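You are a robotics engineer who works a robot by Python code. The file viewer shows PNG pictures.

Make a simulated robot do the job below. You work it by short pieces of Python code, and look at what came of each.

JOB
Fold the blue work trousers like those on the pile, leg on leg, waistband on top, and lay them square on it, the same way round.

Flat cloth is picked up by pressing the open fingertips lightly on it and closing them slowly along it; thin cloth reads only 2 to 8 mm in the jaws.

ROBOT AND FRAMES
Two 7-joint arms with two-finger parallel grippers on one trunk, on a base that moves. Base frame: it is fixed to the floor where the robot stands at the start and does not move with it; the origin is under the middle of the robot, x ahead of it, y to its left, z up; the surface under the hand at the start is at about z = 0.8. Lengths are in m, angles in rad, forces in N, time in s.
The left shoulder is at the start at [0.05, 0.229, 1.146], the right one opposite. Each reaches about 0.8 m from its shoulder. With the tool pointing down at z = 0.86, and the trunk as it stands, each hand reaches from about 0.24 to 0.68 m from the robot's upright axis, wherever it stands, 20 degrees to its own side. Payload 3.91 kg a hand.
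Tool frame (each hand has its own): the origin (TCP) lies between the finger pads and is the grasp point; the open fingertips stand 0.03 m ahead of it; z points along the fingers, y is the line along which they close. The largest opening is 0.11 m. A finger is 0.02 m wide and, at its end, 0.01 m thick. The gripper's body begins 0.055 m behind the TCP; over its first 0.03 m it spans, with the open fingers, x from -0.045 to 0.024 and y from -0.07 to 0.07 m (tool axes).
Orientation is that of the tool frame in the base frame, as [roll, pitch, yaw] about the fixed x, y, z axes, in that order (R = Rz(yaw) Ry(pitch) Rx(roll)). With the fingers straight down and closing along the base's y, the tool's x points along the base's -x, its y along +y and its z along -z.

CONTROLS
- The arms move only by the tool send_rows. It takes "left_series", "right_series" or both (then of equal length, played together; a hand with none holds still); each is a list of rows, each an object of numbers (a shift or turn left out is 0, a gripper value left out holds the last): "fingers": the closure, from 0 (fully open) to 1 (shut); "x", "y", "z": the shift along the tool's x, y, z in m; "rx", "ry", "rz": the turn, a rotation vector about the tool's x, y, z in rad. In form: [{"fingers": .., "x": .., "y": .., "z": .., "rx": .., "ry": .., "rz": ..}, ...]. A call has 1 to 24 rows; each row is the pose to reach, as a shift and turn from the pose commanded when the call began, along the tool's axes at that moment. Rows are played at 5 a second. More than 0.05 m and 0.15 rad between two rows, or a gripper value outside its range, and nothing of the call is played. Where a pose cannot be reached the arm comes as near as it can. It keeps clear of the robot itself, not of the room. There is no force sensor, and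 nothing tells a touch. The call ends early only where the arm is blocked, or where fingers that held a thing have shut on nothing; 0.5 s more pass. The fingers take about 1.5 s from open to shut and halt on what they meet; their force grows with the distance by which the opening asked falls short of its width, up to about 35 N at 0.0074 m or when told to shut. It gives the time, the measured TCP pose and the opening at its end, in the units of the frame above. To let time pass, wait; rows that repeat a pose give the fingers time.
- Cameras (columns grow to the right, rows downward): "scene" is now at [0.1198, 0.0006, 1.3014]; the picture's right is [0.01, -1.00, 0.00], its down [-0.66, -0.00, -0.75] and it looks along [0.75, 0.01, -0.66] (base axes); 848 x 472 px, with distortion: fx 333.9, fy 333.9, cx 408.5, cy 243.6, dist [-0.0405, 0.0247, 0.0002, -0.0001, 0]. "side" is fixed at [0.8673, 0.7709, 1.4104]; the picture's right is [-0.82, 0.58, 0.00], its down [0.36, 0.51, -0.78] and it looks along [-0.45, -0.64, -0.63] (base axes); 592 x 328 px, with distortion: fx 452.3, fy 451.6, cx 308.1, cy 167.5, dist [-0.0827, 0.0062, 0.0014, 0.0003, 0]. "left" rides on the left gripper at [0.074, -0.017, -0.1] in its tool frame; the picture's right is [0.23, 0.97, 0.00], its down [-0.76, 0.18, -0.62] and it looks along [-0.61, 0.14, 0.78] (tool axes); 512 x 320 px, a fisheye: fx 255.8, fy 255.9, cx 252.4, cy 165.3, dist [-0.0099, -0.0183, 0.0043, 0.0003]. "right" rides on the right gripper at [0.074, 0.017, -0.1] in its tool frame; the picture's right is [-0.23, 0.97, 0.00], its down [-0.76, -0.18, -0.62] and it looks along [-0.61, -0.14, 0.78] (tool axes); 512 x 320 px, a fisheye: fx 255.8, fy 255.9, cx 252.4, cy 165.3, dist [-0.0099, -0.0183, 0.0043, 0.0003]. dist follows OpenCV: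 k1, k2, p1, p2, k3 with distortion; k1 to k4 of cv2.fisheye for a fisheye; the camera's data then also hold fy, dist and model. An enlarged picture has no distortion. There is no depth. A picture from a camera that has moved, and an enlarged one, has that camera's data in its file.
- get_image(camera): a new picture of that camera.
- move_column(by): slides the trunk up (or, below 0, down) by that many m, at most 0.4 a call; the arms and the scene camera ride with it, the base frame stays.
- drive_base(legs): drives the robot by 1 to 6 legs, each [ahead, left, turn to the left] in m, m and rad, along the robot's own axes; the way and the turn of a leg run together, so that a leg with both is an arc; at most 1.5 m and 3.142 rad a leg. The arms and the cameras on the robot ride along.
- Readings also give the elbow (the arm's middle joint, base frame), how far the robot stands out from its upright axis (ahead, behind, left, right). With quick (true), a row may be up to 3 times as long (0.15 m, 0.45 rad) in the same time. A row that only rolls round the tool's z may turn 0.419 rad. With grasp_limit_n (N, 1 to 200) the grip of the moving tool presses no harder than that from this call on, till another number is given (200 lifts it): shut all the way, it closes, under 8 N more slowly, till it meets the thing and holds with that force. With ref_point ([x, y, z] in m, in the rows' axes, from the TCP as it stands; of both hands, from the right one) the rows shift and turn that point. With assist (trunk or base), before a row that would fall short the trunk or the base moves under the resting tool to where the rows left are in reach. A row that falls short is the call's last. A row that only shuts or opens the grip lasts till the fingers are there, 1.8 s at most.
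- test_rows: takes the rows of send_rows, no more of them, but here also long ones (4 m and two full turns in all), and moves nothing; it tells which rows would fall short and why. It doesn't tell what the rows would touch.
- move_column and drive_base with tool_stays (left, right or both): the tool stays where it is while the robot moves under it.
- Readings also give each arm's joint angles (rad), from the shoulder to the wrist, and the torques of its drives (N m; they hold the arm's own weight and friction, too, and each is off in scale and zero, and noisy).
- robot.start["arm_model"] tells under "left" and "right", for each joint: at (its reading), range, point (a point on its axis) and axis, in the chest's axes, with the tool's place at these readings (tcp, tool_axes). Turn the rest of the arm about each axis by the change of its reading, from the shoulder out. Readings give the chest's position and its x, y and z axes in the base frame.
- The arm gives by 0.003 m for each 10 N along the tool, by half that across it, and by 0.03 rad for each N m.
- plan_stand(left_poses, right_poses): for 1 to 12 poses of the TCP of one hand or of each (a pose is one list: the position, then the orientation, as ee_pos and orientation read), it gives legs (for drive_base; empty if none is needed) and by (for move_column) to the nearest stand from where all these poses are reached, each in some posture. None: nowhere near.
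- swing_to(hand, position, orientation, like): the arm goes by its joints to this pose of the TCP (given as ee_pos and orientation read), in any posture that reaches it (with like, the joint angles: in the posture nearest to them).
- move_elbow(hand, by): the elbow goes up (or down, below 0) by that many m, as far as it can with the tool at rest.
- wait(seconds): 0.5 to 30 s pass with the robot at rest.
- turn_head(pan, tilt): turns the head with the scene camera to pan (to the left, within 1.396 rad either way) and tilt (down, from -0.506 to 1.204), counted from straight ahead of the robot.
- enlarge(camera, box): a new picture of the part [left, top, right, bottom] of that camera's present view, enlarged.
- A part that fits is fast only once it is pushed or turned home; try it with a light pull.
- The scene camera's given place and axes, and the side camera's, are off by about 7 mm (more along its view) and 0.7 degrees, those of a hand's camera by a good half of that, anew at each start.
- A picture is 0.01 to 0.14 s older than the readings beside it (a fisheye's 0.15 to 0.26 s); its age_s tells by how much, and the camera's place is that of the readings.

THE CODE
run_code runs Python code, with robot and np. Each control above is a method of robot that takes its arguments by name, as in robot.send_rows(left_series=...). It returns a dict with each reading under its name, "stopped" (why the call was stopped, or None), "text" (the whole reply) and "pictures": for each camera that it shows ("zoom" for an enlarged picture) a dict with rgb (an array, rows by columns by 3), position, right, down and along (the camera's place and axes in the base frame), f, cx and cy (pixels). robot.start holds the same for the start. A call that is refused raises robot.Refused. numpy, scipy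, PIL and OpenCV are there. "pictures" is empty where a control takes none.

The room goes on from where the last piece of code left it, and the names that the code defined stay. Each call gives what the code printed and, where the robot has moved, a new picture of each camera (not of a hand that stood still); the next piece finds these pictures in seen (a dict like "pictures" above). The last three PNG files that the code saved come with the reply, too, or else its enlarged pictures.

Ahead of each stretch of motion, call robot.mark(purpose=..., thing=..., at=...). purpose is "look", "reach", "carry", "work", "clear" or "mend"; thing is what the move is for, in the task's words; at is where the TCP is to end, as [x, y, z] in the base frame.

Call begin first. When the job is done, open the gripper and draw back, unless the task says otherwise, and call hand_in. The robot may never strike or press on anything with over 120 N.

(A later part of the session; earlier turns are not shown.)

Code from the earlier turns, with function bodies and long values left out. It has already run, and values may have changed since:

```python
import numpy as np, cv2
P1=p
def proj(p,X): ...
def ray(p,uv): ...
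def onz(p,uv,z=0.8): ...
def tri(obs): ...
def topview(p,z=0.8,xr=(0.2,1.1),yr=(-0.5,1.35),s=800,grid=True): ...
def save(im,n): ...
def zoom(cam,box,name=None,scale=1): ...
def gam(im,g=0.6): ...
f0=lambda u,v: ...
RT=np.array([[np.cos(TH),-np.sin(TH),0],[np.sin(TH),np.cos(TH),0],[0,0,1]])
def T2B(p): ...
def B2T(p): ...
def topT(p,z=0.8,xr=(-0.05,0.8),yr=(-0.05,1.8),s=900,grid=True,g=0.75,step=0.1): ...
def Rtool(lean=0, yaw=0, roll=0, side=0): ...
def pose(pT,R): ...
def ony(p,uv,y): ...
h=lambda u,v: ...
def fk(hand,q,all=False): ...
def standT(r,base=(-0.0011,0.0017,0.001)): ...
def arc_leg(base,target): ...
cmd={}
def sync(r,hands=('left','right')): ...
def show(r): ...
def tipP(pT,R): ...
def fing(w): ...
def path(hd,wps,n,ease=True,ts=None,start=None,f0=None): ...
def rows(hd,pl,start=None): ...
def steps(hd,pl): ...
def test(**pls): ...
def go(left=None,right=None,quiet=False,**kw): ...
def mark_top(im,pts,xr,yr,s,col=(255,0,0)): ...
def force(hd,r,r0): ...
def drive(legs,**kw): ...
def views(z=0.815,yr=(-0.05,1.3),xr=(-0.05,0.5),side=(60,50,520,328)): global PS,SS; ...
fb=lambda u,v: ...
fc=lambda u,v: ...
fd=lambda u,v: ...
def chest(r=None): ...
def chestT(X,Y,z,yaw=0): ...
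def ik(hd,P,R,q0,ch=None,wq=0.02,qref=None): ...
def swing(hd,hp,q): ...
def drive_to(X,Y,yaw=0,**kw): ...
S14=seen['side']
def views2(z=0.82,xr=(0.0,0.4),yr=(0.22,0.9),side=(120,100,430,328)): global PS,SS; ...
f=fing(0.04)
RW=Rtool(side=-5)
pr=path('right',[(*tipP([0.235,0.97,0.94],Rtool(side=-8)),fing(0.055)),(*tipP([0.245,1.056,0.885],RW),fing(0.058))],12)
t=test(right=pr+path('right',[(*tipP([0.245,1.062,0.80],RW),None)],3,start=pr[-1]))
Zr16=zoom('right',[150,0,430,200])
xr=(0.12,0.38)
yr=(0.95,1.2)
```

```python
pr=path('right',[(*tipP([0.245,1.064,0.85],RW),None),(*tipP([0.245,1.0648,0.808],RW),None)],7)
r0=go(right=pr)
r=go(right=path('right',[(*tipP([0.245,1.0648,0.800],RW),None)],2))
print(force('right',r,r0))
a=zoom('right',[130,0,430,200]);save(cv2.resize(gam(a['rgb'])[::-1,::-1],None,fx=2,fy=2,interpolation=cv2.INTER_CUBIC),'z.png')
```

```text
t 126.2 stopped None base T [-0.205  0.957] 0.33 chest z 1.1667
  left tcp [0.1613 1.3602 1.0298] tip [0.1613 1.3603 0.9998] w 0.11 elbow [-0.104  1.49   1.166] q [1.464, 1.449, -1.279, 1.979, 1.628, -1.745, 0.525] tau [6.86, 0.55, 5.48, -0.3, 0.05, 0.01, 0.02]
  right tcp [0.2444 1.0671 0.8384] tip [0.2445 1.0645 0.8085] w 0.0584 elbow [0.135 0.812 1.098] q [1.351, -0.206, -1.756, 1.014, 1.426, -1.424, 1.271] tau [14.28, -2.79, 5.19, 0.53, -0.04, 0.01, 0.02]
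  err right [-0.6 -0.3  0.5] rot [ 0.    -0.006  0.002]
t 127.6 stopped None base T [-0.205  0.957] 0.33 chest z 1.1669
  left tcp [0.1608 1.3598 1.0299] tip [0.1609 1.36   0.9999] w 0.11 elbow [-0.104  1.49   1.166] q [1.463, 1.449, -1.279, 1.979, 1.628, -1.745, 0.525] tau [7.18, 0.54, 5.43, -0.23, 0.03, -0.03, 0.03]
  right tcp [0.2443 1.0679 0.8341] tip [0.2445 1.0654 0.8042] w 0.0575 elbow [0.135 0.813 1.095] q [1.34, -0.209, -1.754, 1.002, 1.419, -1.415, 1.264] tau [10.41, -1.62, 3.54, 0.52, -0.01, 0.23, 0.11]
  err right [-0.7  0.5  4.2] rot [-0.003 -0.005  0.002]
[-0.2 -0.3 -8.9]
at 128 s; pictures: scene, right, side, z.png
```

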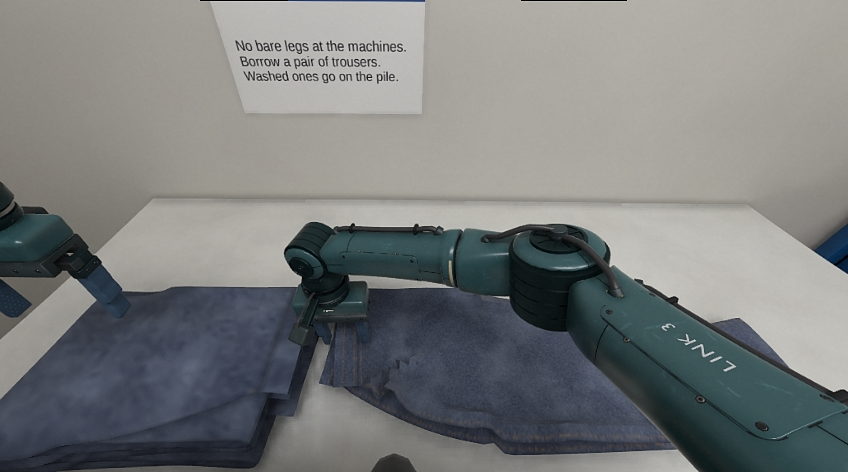

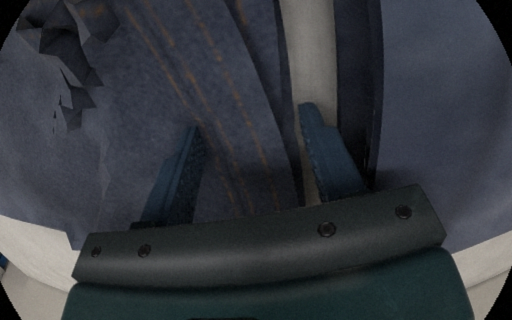

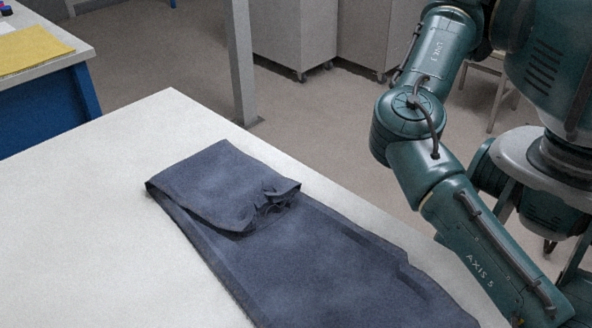

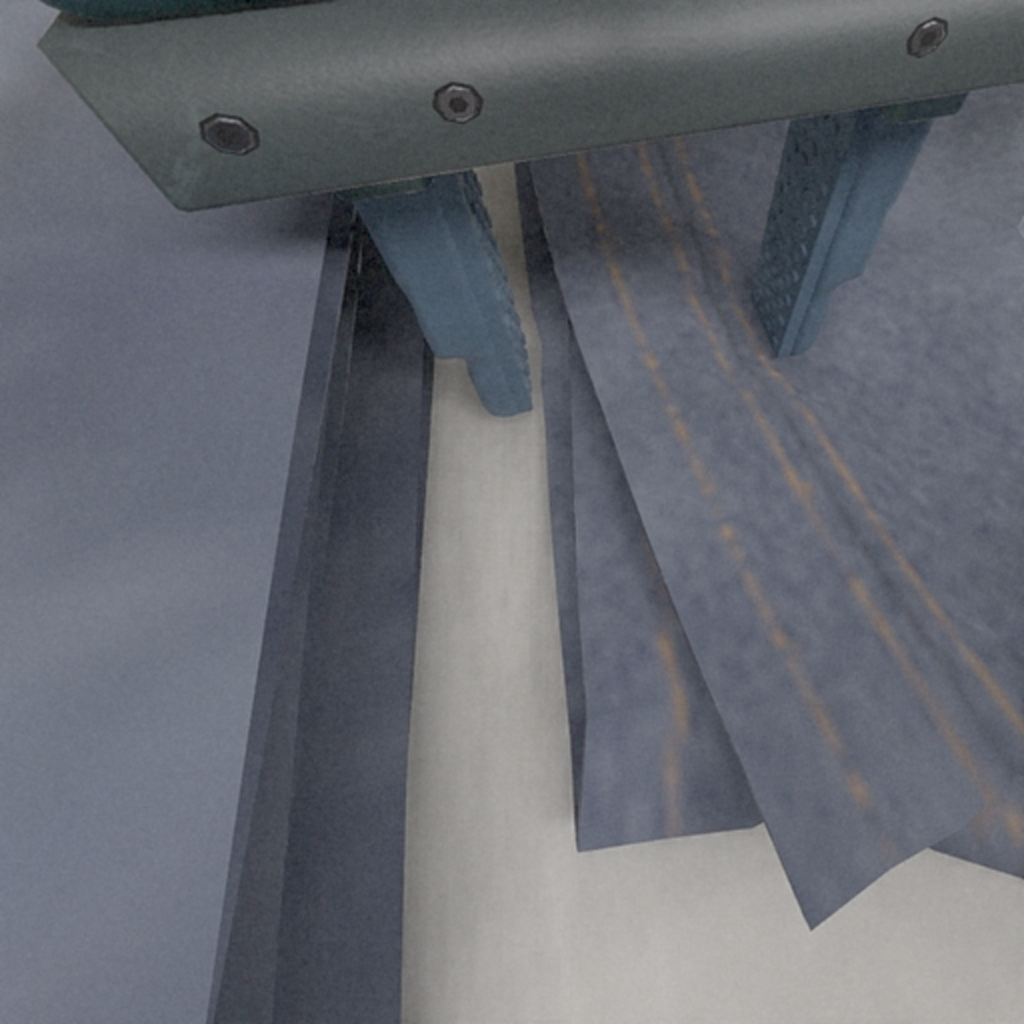

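```python
robot.mark(purpose="work",thing="waistband of the trousers: pinch",at=list(map(float,tipP([0.245,1.04,0.803],RW)[0])))
pr=path('right',[(*tipP([0.245,1.039,0.800],Rtool(side=-7)),1.0)],11,ease=False);pr+=pr[-1:]
r=go(right=pr,grasp_limit_n=25)
print(force('right',r,r0))
a=zoom('right',[130,0,430,200]);save(cv2.resize(gam(a['rgb'])[::-1,::-1],None,fx=2,fy=2,interpolation=cv2.INTER_CUBIC),'z.png')
a=zoom('scene',[270,270,470,440]);save(cv2.resize(gam(a['rgb']),None,fx=1.8,fy=1.8,interpolation=cv2.INTER_CUBIC),'z2.png')
```

```text
t 130.7 stopped None base T [-0.205  0.957] 0.33 chest z 1.1654
  left tcp [0.1605 1.3599 1.0302] tip [0.1606 1.36   1.0002] w 0.11 elbow [-0.104  1.49   1.165] q [1.466, 1.447, -1.278, 1.979, 1.63, -1.751, 0.525] tau [6.87, 0.38, 5.61, -0.16, 0.03, 0.0, -0.01]
  right tcp [0.2432 1.0445 0.836 ] tip [0.2433 1.0409 0.8062] w 0.0086 elbow [0.141 0.795 1.101] q [1.372, -0.15, -1.785, 1.089, 1.438, -1.431, 1.288] tau [10.36, 0.05, 2.58, -0.55, -0.33, 0.38, 0.03]
  err right [-1.8  1.8  6.2] rot [-0.002 -0.005 -0.001]
[  2.6  -1.7 -11.4]
at 131 s; pictures: scene, right, side, z.png, z2.png
```

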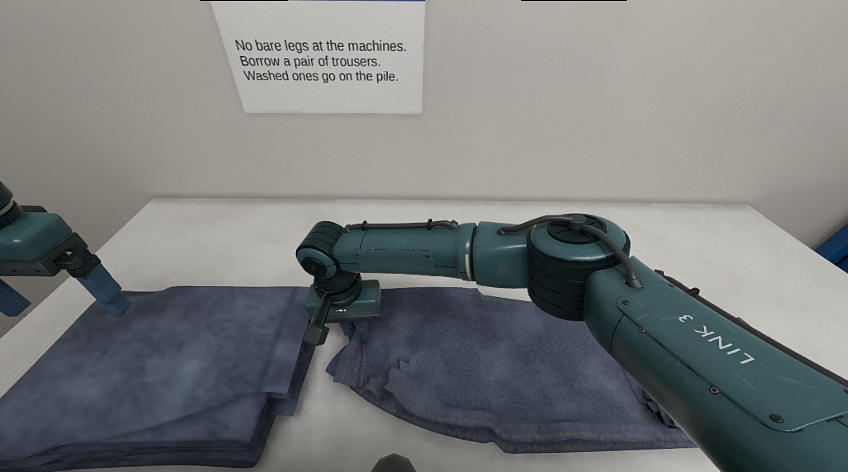

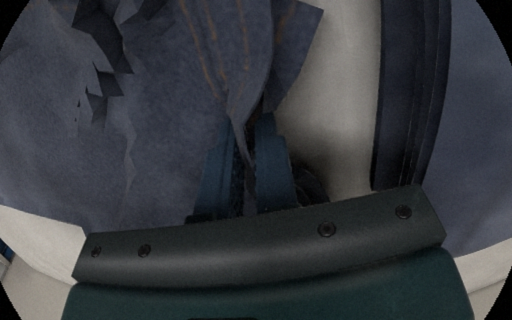

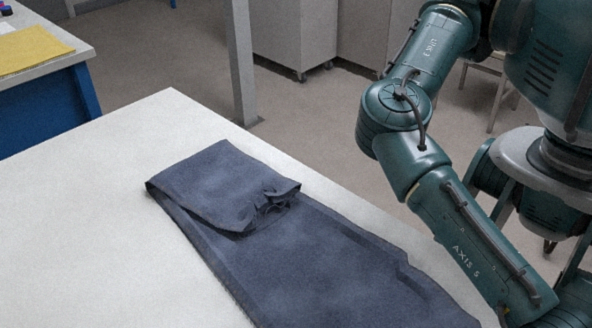

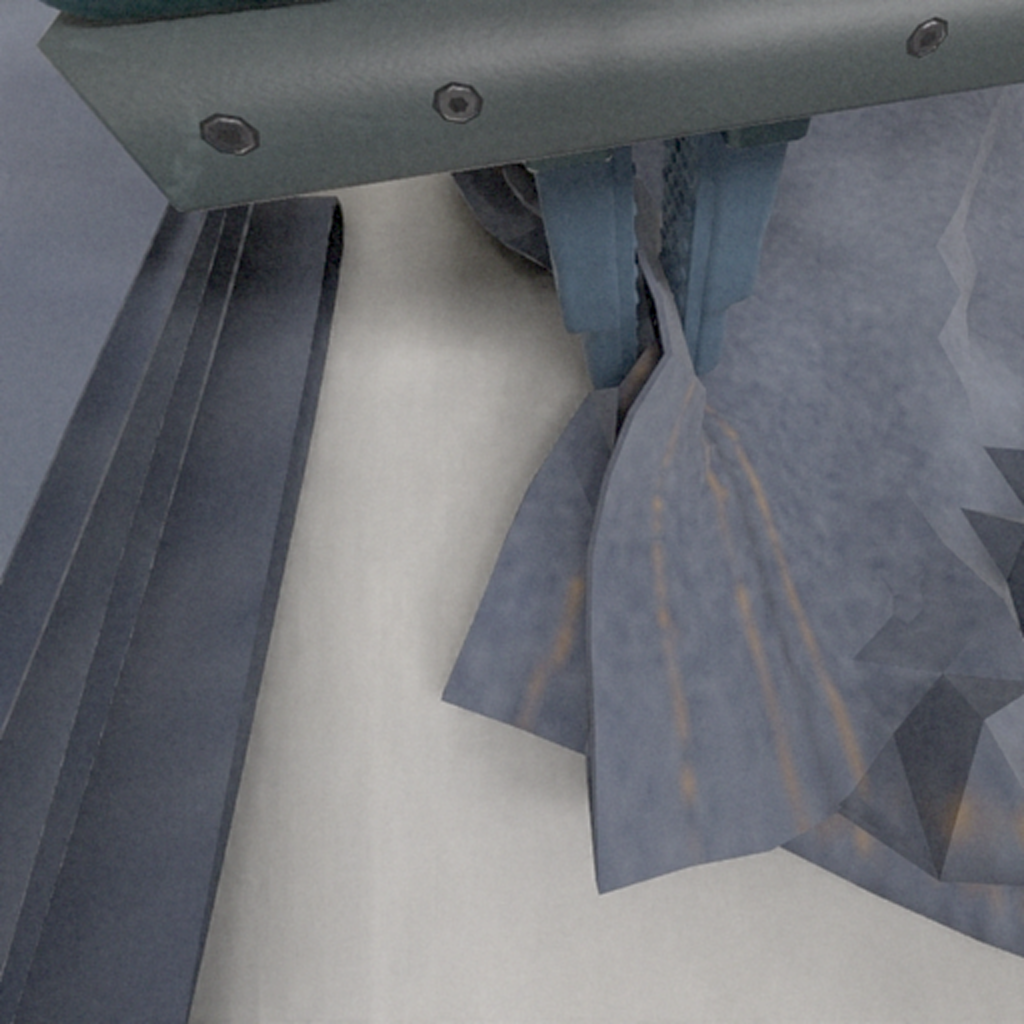

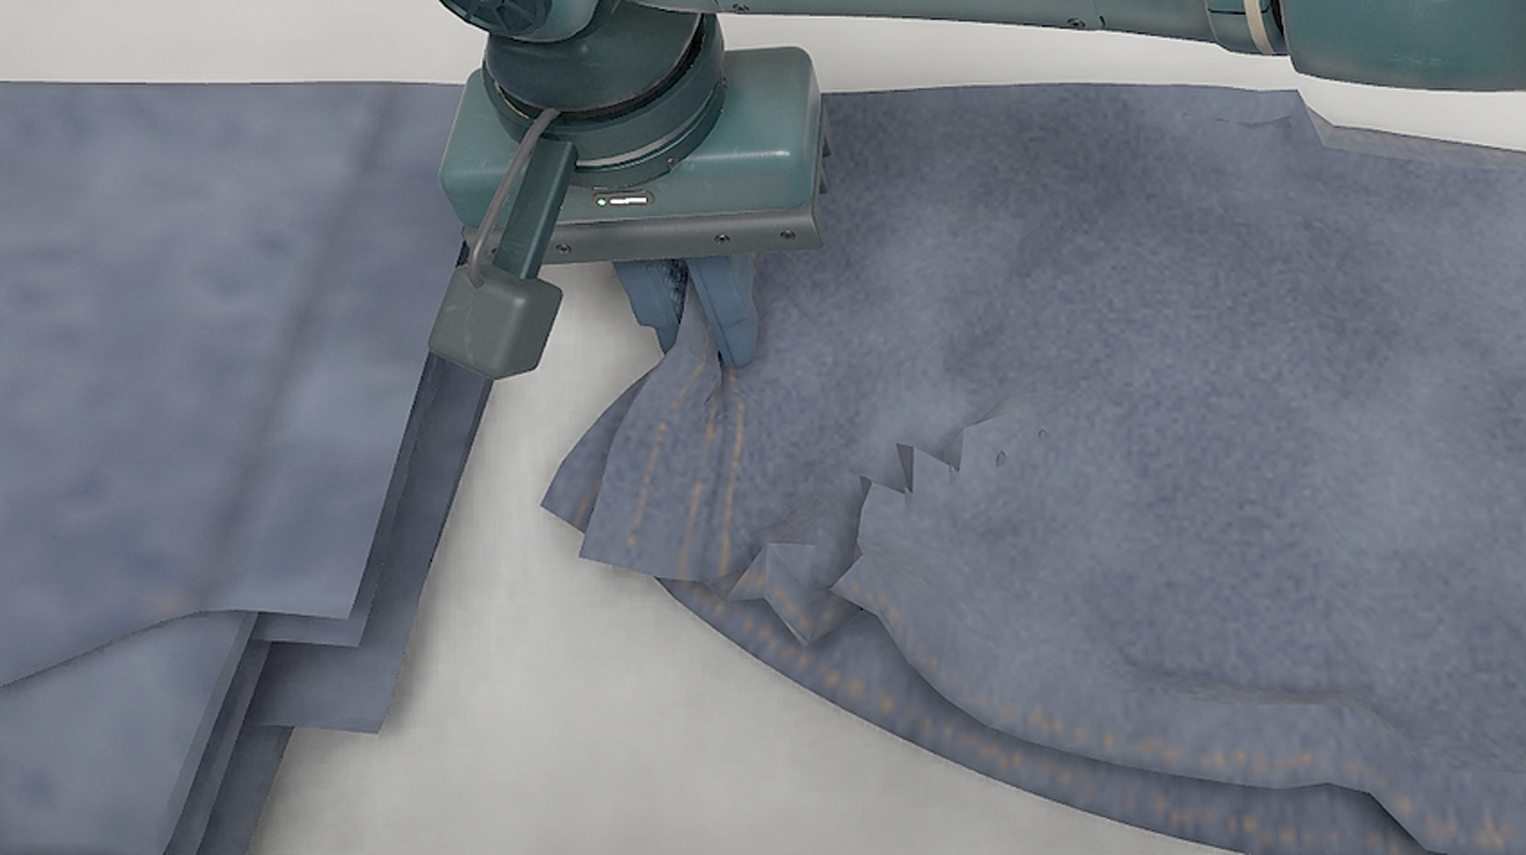

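```python
robot.mark(purpose="work",thing="fold the waistband part over on top",at=list(map(float,tipP([0.228,0.37,0.87],Rtool(side=55))[0])))
pr=path('right',[(*tipP([0.244,1.02,0.85],Rtool(side=-9)),1),(*tipP([0.242,0.94,0.93],Rtool(side=-8)),1),(*tipP([0.24,0.83,1.03],Rtool(side=-2)),1),(*tipP([0.237,0.72,1.115],Rtool(side=8)),1)],18)
t=test(right=pr)
assert 'every row' in t['text']
r=go(right=pr)
a=zoom('scene',[380,120,780,472]);save(cv2.resize(gam(a['rgb']),None,fx=1.8,fy=1.8,interpolation=cv2.INTER_CUBIC),'z2.png')
a=zoom('side',[120,20,520,328]);save(cv2.resize(gam(a['rgb']),None,fx=2.4,fy=2.4,interpolation=cv2.INTER_CUBIC),'z.png')
```

```text
{'right': (np.float64(0.0336), 0.036)}
every row is in reach
t 134.7 stopped None base T [-0.205  0.957] 0.33 chest z 1.1668
  left tcp [0.1615 1.3597 1.03  ] tip [0.1615 1.3598 1.    ] w 0.11 elbow [-0.104  1.49   1.166] q [1.464, 1.449, -1.279, 1.979, 1.628, -1.747, 0.525] tau [7.0, 0.51, 5.45, -0.09, -0.01, -0.05, 0.04]
  right tcp [0.2359 0.7144 1.1443] tip [0.2359 0.7186 1.1146] w 0.0084 elbow [0.039 0.49  1.221] q [1.826, 0.935, -1.375, 1.73, 1.892, -1.831, 0.887] tau [13.44, -2.92, 7.38, -1.15, 0.17, 0.15, 0.06]
  err right [-1.1 -1.4 -0.4] rot [ 0.     0.    -0.003]
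at 137 s; pictures: scene, right, side, z2.png, z.png
```

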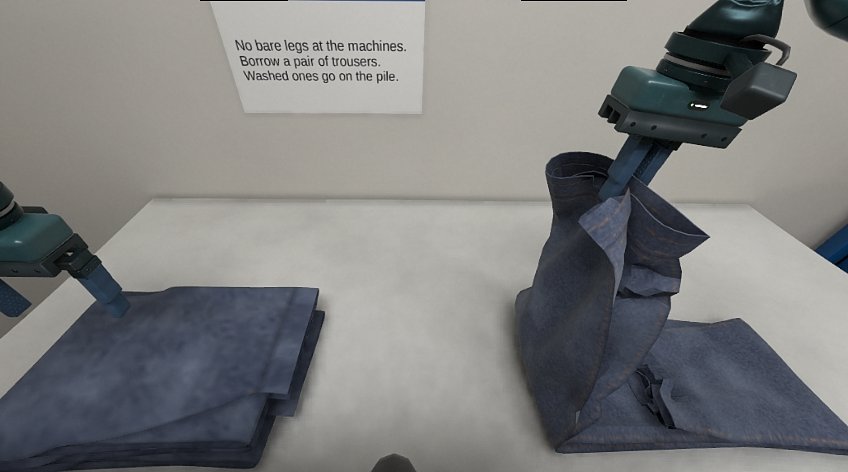

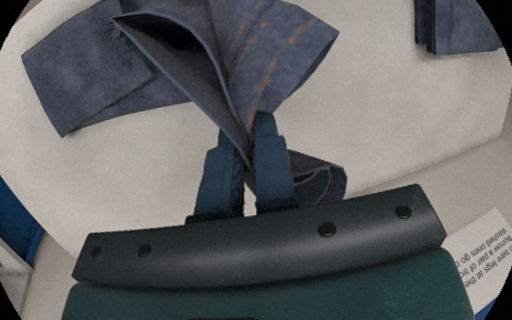

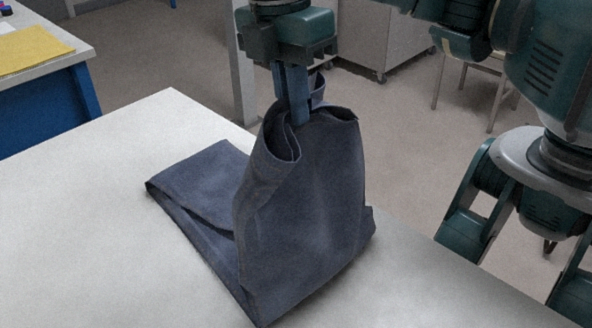

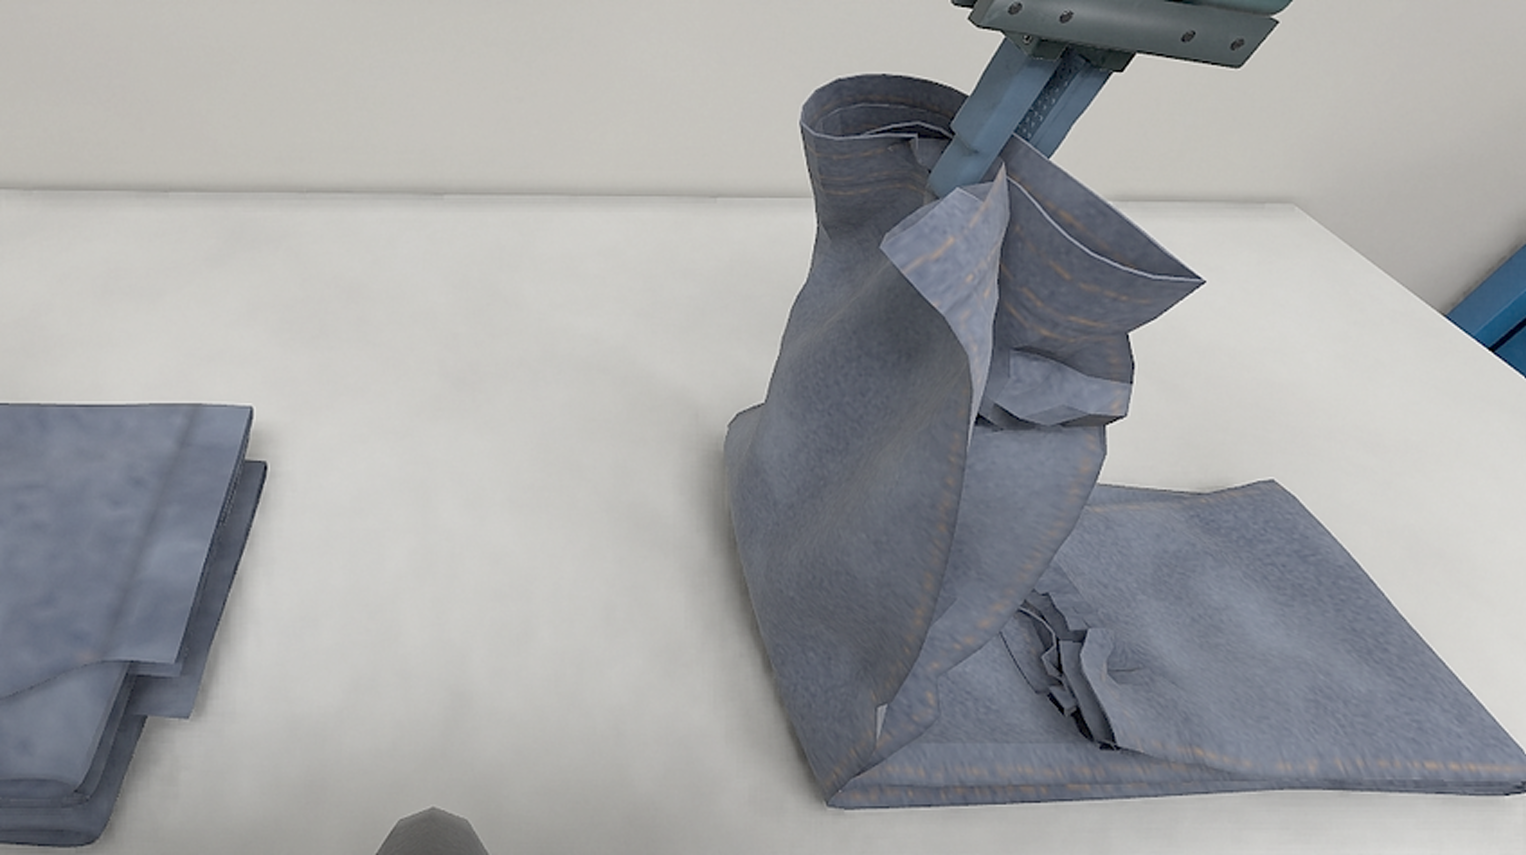

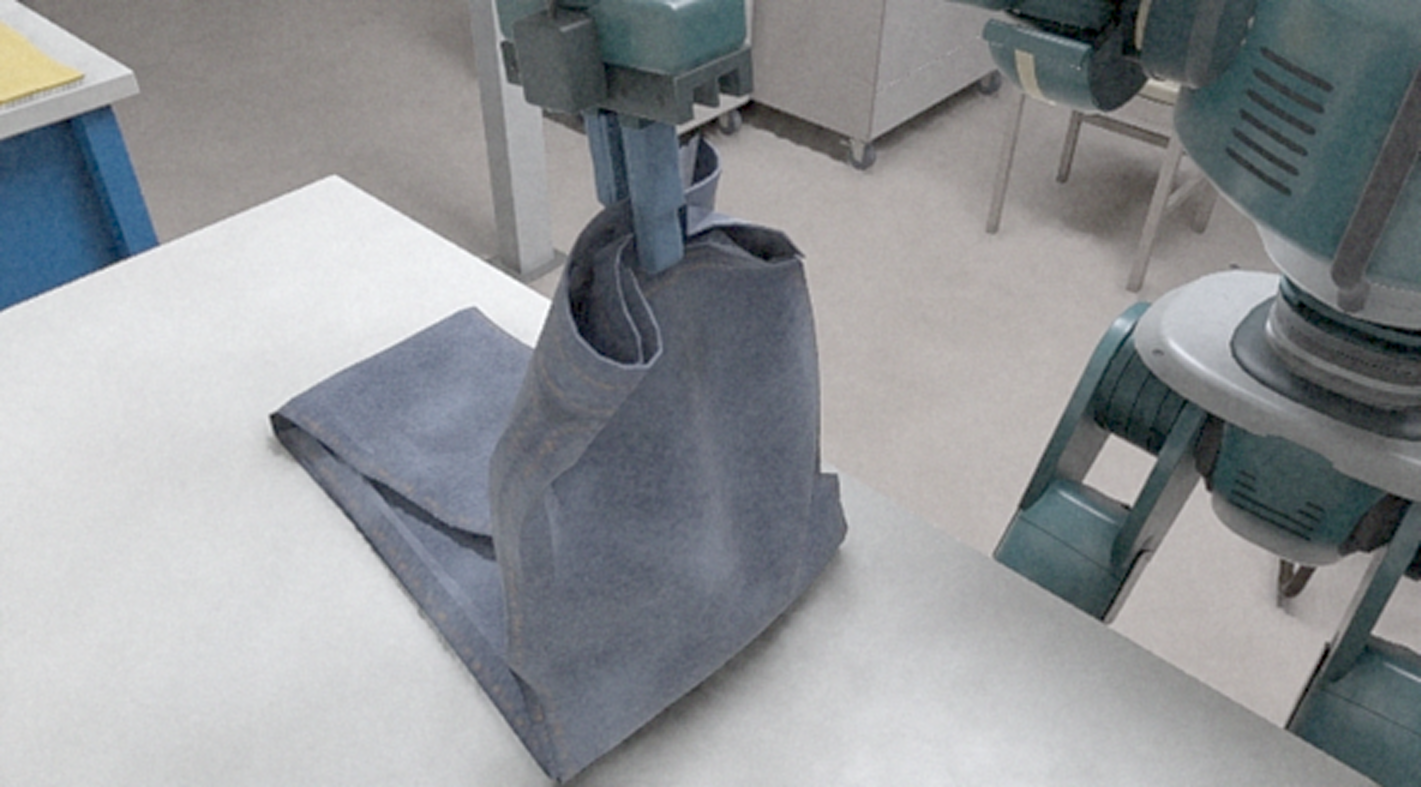

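```python
Zl17=zoom('left',[380,0,512,260]);save(cv2.resize(gam(Zl17['rgb'],0.45)[::-1,::-1],None,fx=2,fy=2,interpolation=cv2.INTER_CUBIC),'z.png')
def onx(p,uv,X):
    d=ray(p,uv)@RT;c=B2T(p['position']);t=(X-c[0])/d[:,0];return (c+d*t[:,None]).round(3)
def onY(p,uv,Y):
    d=ray(p,uv)@RT;c=B2T(p['position']);t=(Y-c[1])/d[:,1];return (c+d*t[:,None]).round(3)
print(onY(P1,[(143,170),(128,180),(210,350),(152,300),(100,215)],1.76))
save(cv2.resize(gam(P1['rgb'][100:380,40:260],0.45),None,fx=4,fy=4,interpolation=cv2.INTER_CUBIC),'z2.png')
```

```text
[[ 0.062  1.76   0.855]
 [ 0.011  1.76   0.841]
 [-0.035  1.76   0.004]
 [-0.112  1.76   0.405]
 [-0.1    1.76   0.77 ]]
at 137 s; pictures: z.png, z2.png
```

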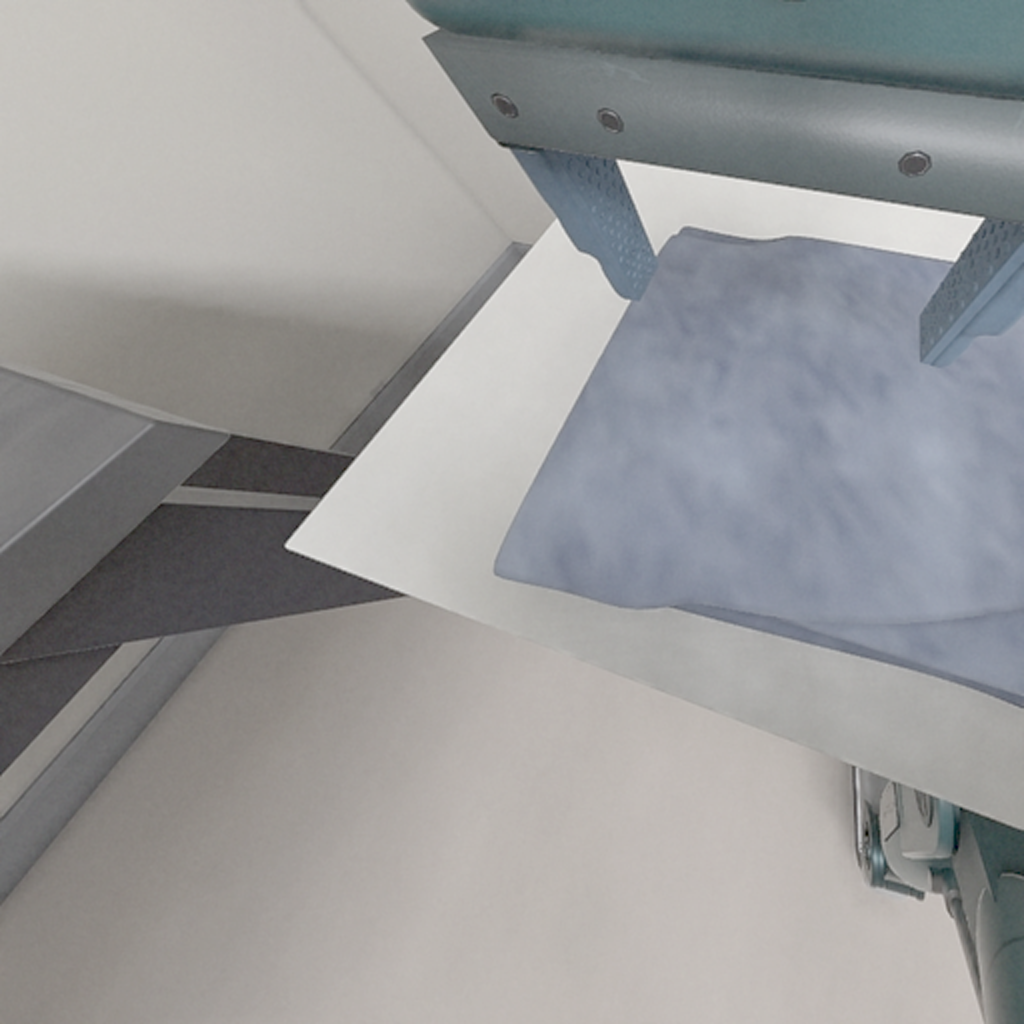

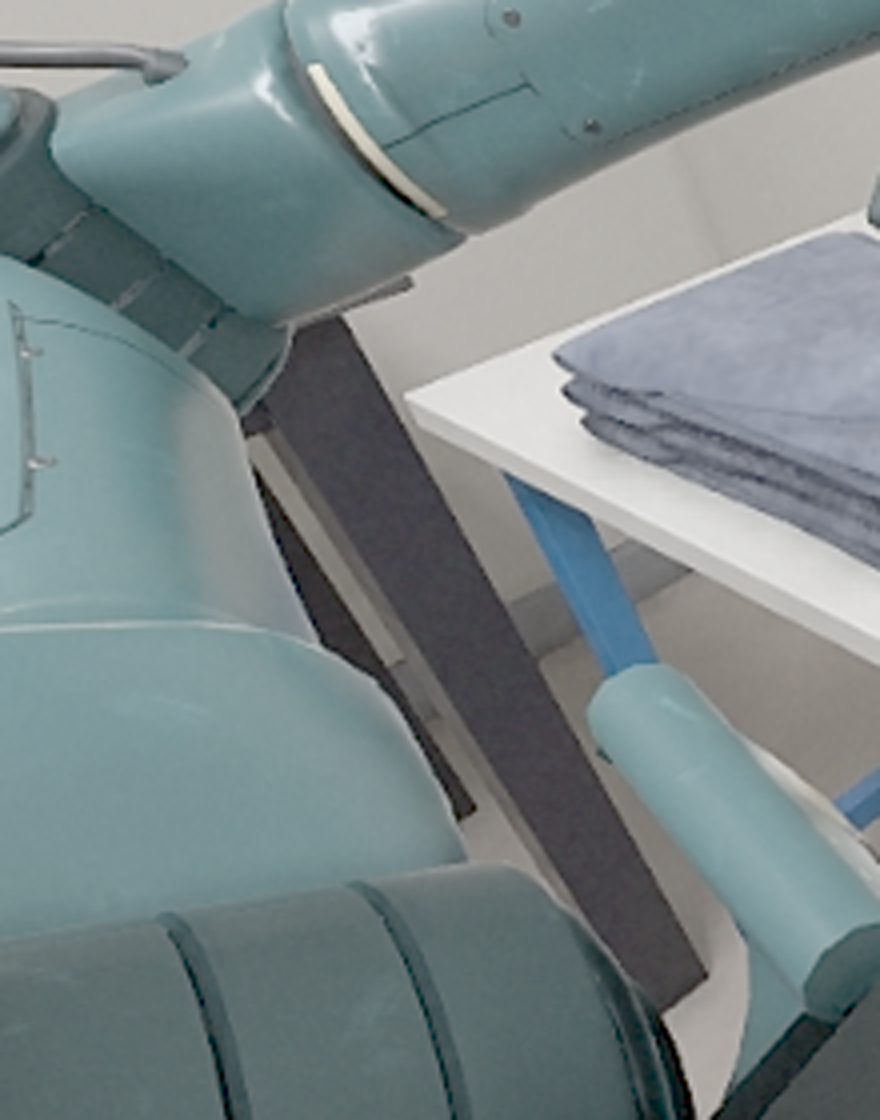

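```python
hp=tipP([0.234,0.635,1.085],Rtool(side=22,roll=10))
ch=chestT(-0.24,0.53,1.166)
for nm,h_ in(('now',hp),('end',tipP([0.228,0.37,0.87],Rtool(side=60,roll=10))),('scoop',tipP([0.205,0.30,0.85],Rtool(side=66)))):
    q,e1,e2,el=ik('right',*h_,[1.4,0.3,-1.5,1.3,1.8,-1.3,0.7],ch);print(nm,q.round(2),round(e1,4),round(e2,4),el.round(3))
pr=path('right',[(*tipP([0.236,0.68,1.112],Rtool(side=15,roll=5)),1),(*hp,1)],5)
t=test(right=pr)
assert 'every row' in t['text']
r=go(right=pr)
r=drive_to(-0.24,0.53,tool_stays='right')
```

```text
now [ 1.76  0.12 -1.44  1.31  1.85 -1.41  1.39] 0.0 0.0001 [0.114 0.284 1.227]
end [ 0.89  0.97 -1.19  1.5   2.3  -1.03  0.23] 0.0 0.0002 [-0.036  0.056  1.052]
scoop [ 0.74  1.05 -1.11  1.37  2.49 -1.19 -0.22] 0.0 0.0002 [-0.069  0.04   1.048]
{'right': (np.float64(0.0246), 0.077)}
every row is in reach
t 138.0 stopped None base T [-0.205  0.957] 0.33 chest z 1.1668
  left tcp [0.1615 1.36   1.0298] tip [0.1616 1.3601 0.9998] w 0.11 elbow [-0.104  1.49   1.166] q [1.464, 1.449, -1.279, 1.979, 1.628, -1.747, 0.525] tau [6.91, 0.31, 5.5, -0.16, 0.03, -0.02, 0.02]
  right tcp [0.2329 0.6235 1.1125] tip [0.233  0.6348 1.0847] w 0.0084 elbow [-0.029  0.443  1.186] q [1.684, 1.218, -1.326, 1.658, 1.99, -1.724, 0.728] tau [10.37, -1.06, 7.57, -0.37, 0.43, 0.38, -0.04]
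  err right [-1.1 -0.2 -0.3] rot [-0.002 -0.002  0.002]
t 147.4 stopped None base T [-0.239  0.524] 0.73 chest z 1.1669
  left tcp [0.1272 0.9299 1.0297] tip [0.1273 0.93   0.9997] w 0.11 elbow [-0.139  1.059  1.166] q [1.463, 1.449, -1.279, 1.979, 1.628, -1.745, 0.525] tau [6.93, 0.58, 5.57, -0.14, 0.06, -0.01, 0.0]
  right tcp [0.2332 0.6207 1.1129] tip [0.2332 0.632  1.0851] w 0.0084 elbow [0.117 0.278 1.229] q [1.766, 0.129, -1.447, 1.321, 1.854, -1.396, 1.405] tau [16.24, 0.3, 8.0, -0.6, 0.17, 0.52, 0.13]
at 148 s; pictures: scene, right, left, side
```

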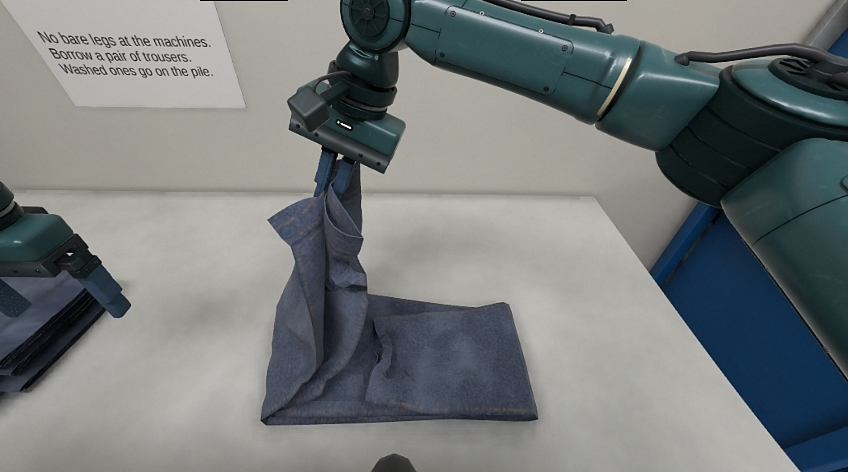

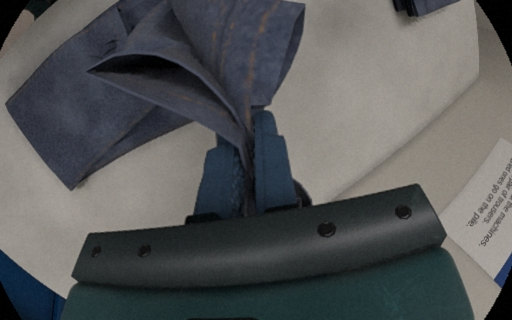

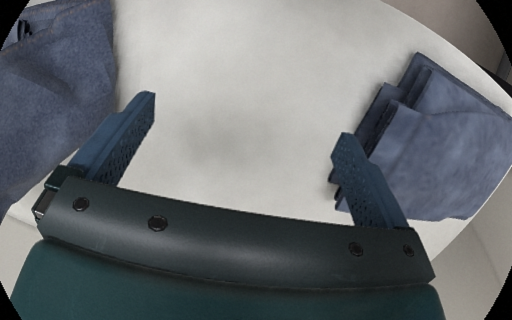

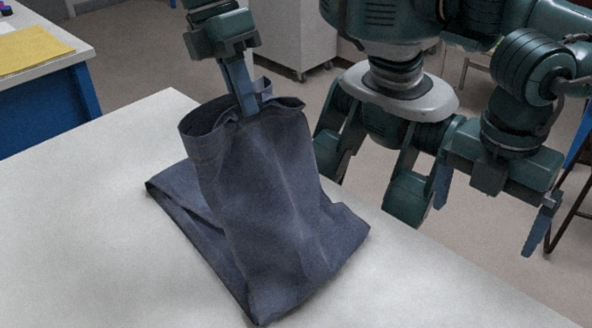

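```python
views2(z=0.815,side=(120,60,430,328))
a=zoom('scene',[230,140,560,440]);save(cv2.resize(gam(a['rgb']),None,fx=1.8,fy=1.8,interpolation=cv2.INTER_CUBIC),'z2.png')
```

```text
at 148 s; pictures: t1.png, z.png, z2.png
```

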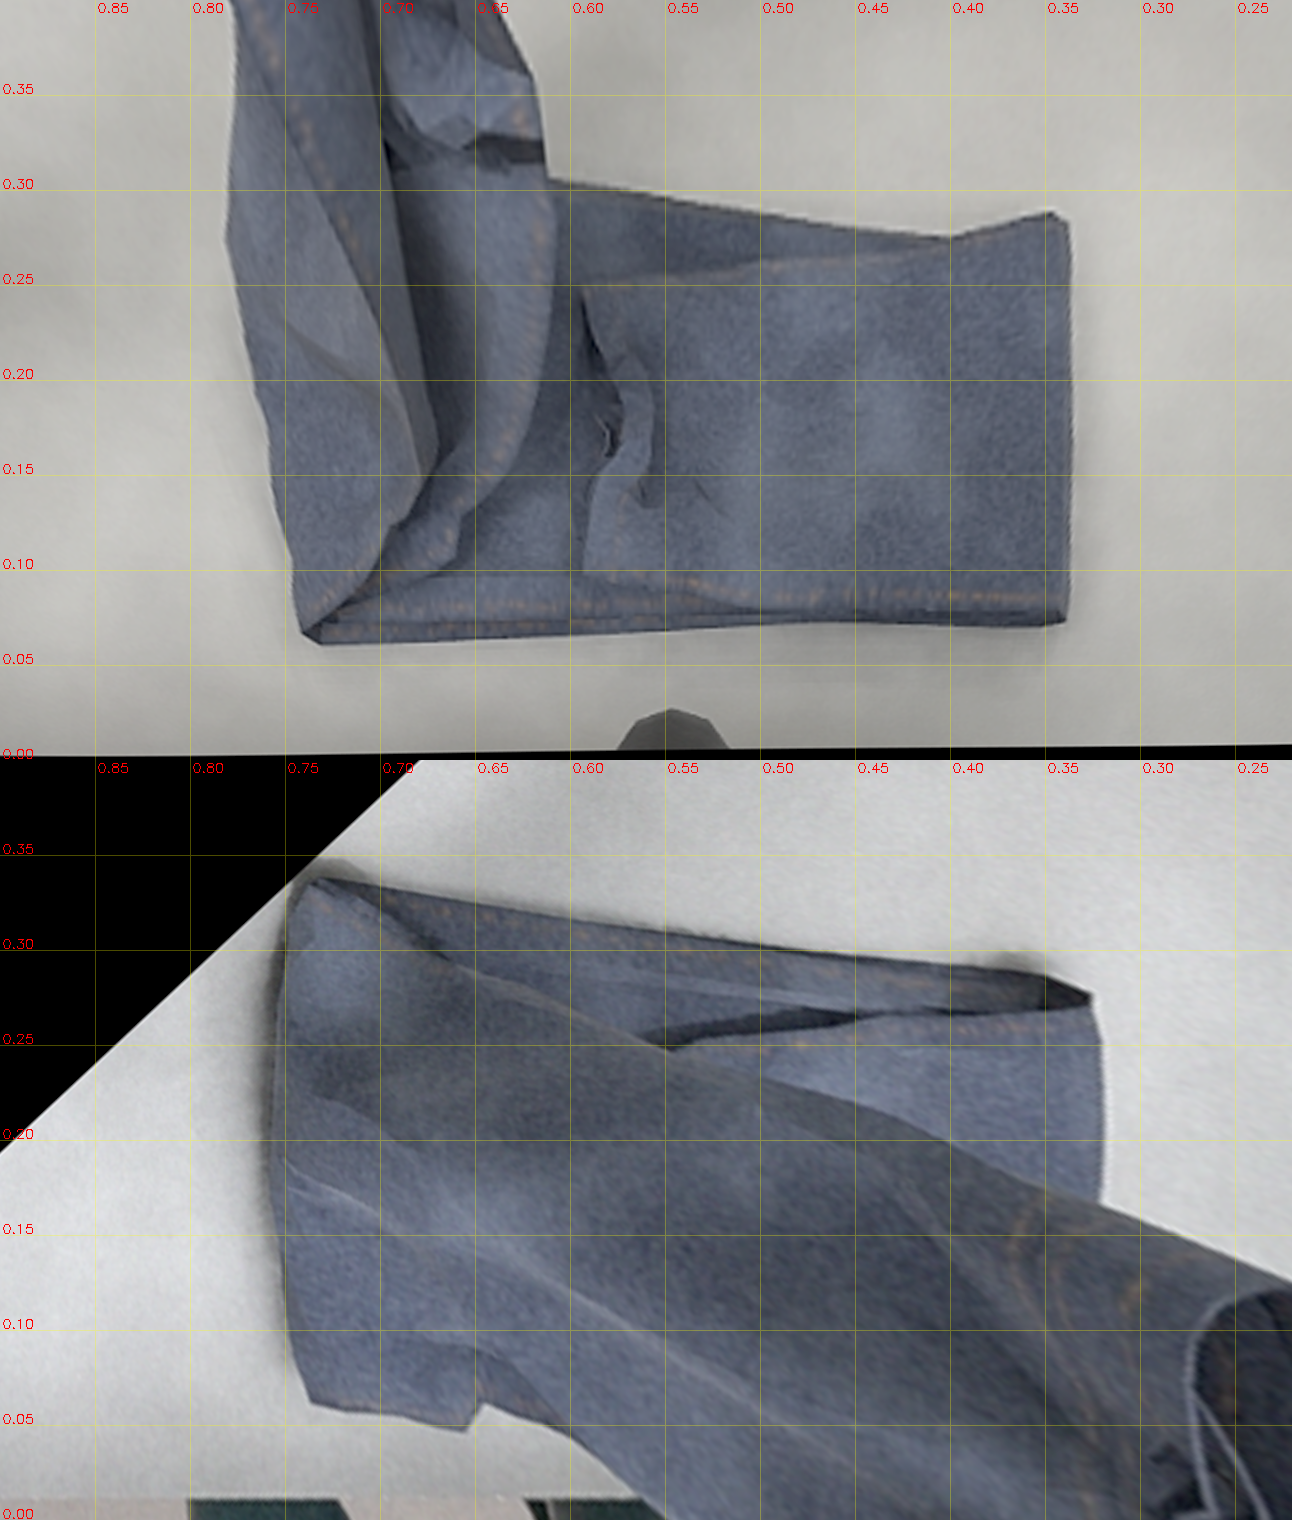

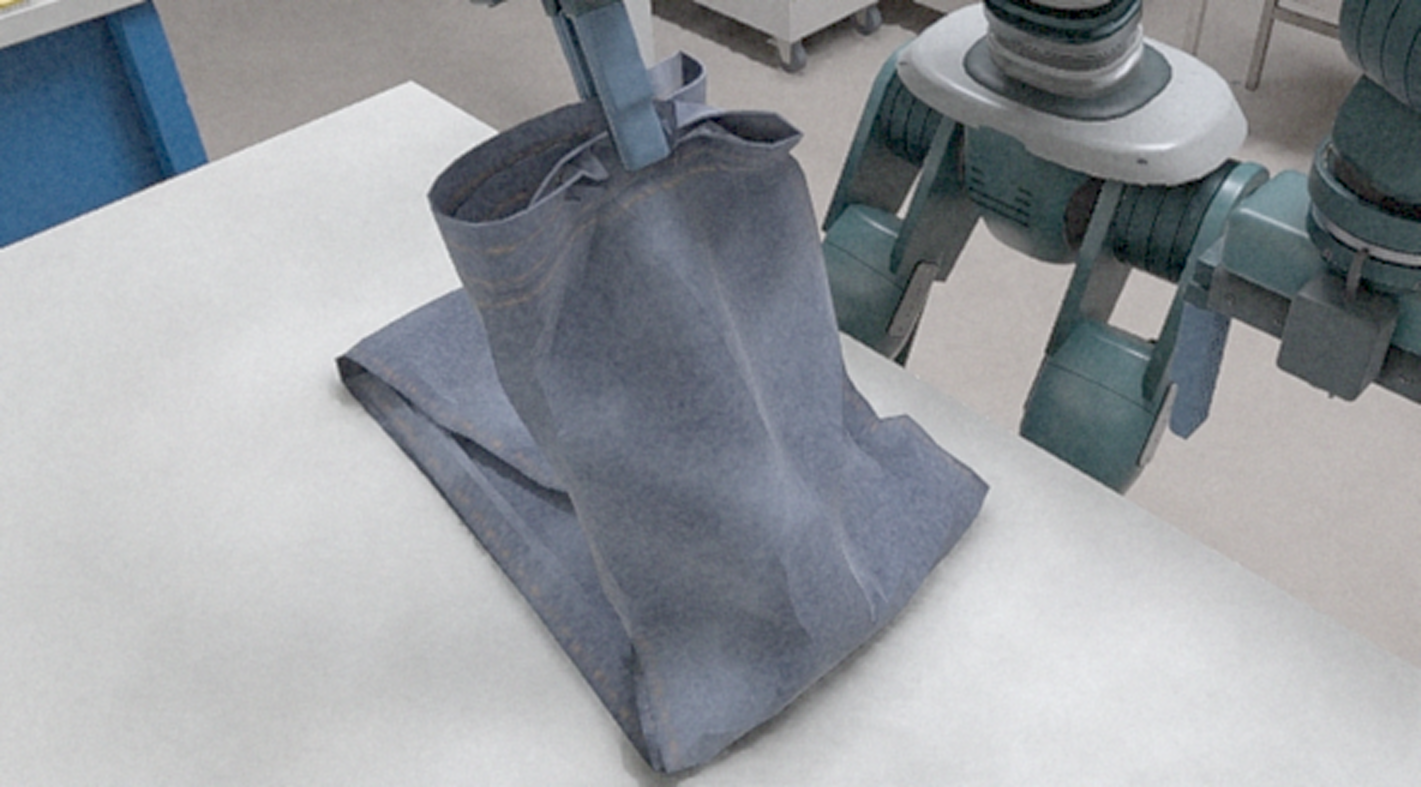

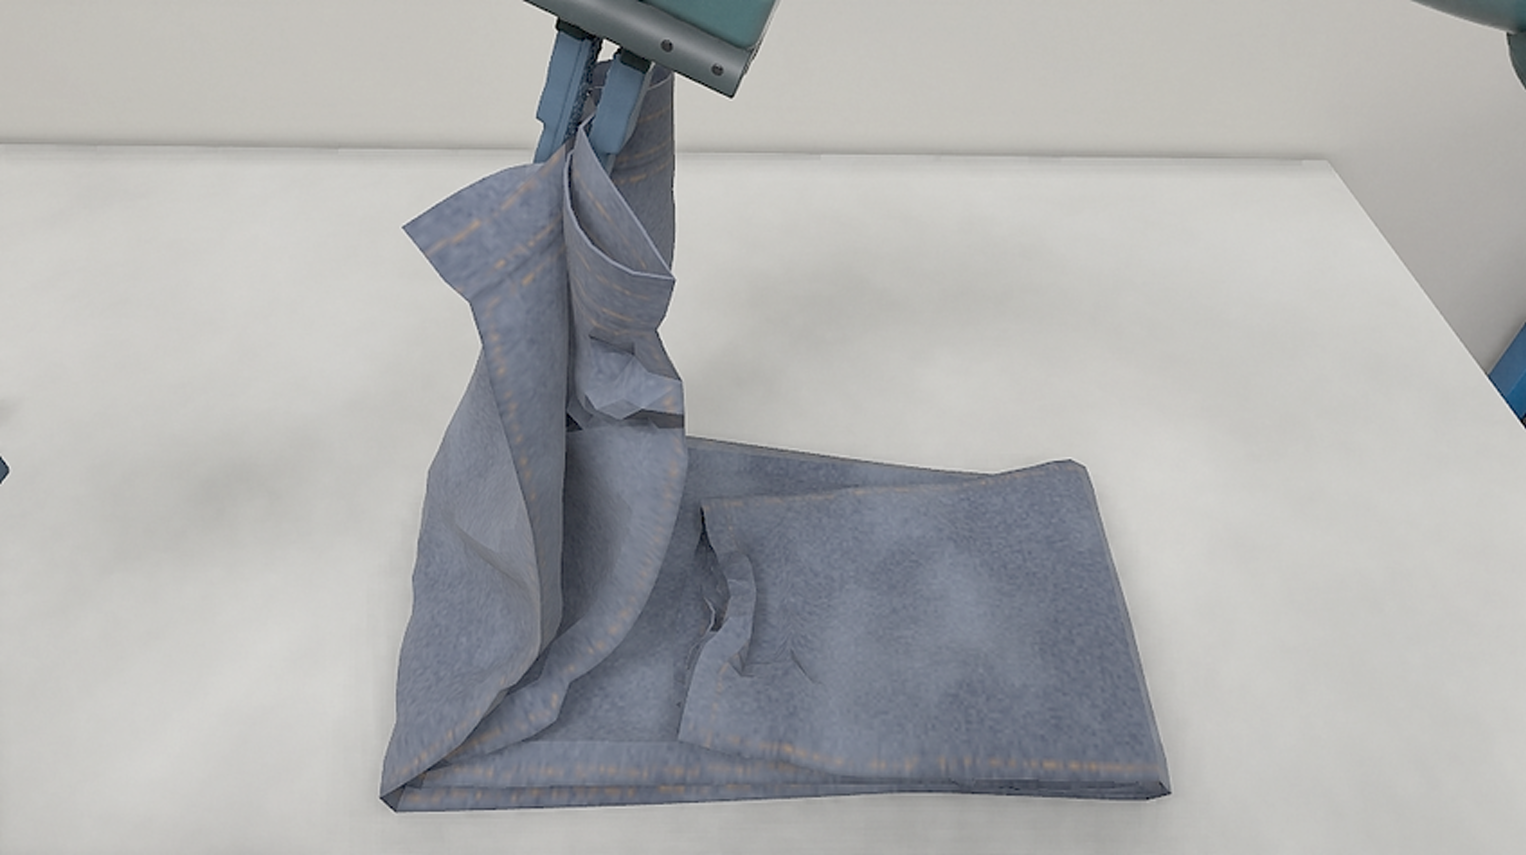

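```python
pr=path('right',[(*tipP([0.233,0.58,1.115],Rtool(side=27,roll=10)),1),(*tipP([0.231,0.52,1.112],Rtool(side=34,roll=10)),1),(*tipP([0.229,0.45,1.045],Rtool(side=44,roll=10)),1),(*tipP([0.226,0.41,0.975],Rtool(side=52,roll=10)),1)],14)
t=test(right=pr)
assert 'every row' in t['text']
r=go(right=pr)
views2(z=0.82,side=(120,60,430,328))
a=zoom('scene',[250,200,620,440]);save(cv2.resize(gam(a['rgb']),None,fx=1.8,fy=1.8,interpolation=cv2.INTER_CUBIC),'z2.png')
```

```text
{'right': (np.float64(0.0309), 0.054)}
every row is in reach
t 151.8 stopped None base T [-0.239  0.524] 0.73 chest z 1.1656
  left tcp [0.1273 0.9296 1.0298] tip [0.1273 0.9297 0.9998] w 0.11 elbow [-0.139  1.059  1.165] q [1.466, 1.447, -1.278, 1.979, 1.63, -1.749, 0.525] tau [6.77, 0.45, 5.58, -0.07, 0.04, -0.01, 0.03]
  right tcp [0.2258 0.386  0.9928] tip [0.2258 0.4096 0.9743] w 0.0082 elbow [-0.009  0.049  1.102] q [1.185, 0.988, -1.239, 1.754, 2.103, -1.044, 0.726] tau [12.4, 0.84, 7.47, 1.51, 0.71, 0.47, 0.1]
  err right [-0.2 -0.3 -0.7] rot [ 0.003 -0.002  0.004]
at 152 s; pictures: scene, right, side, t1.png, z.png, z2.png
```

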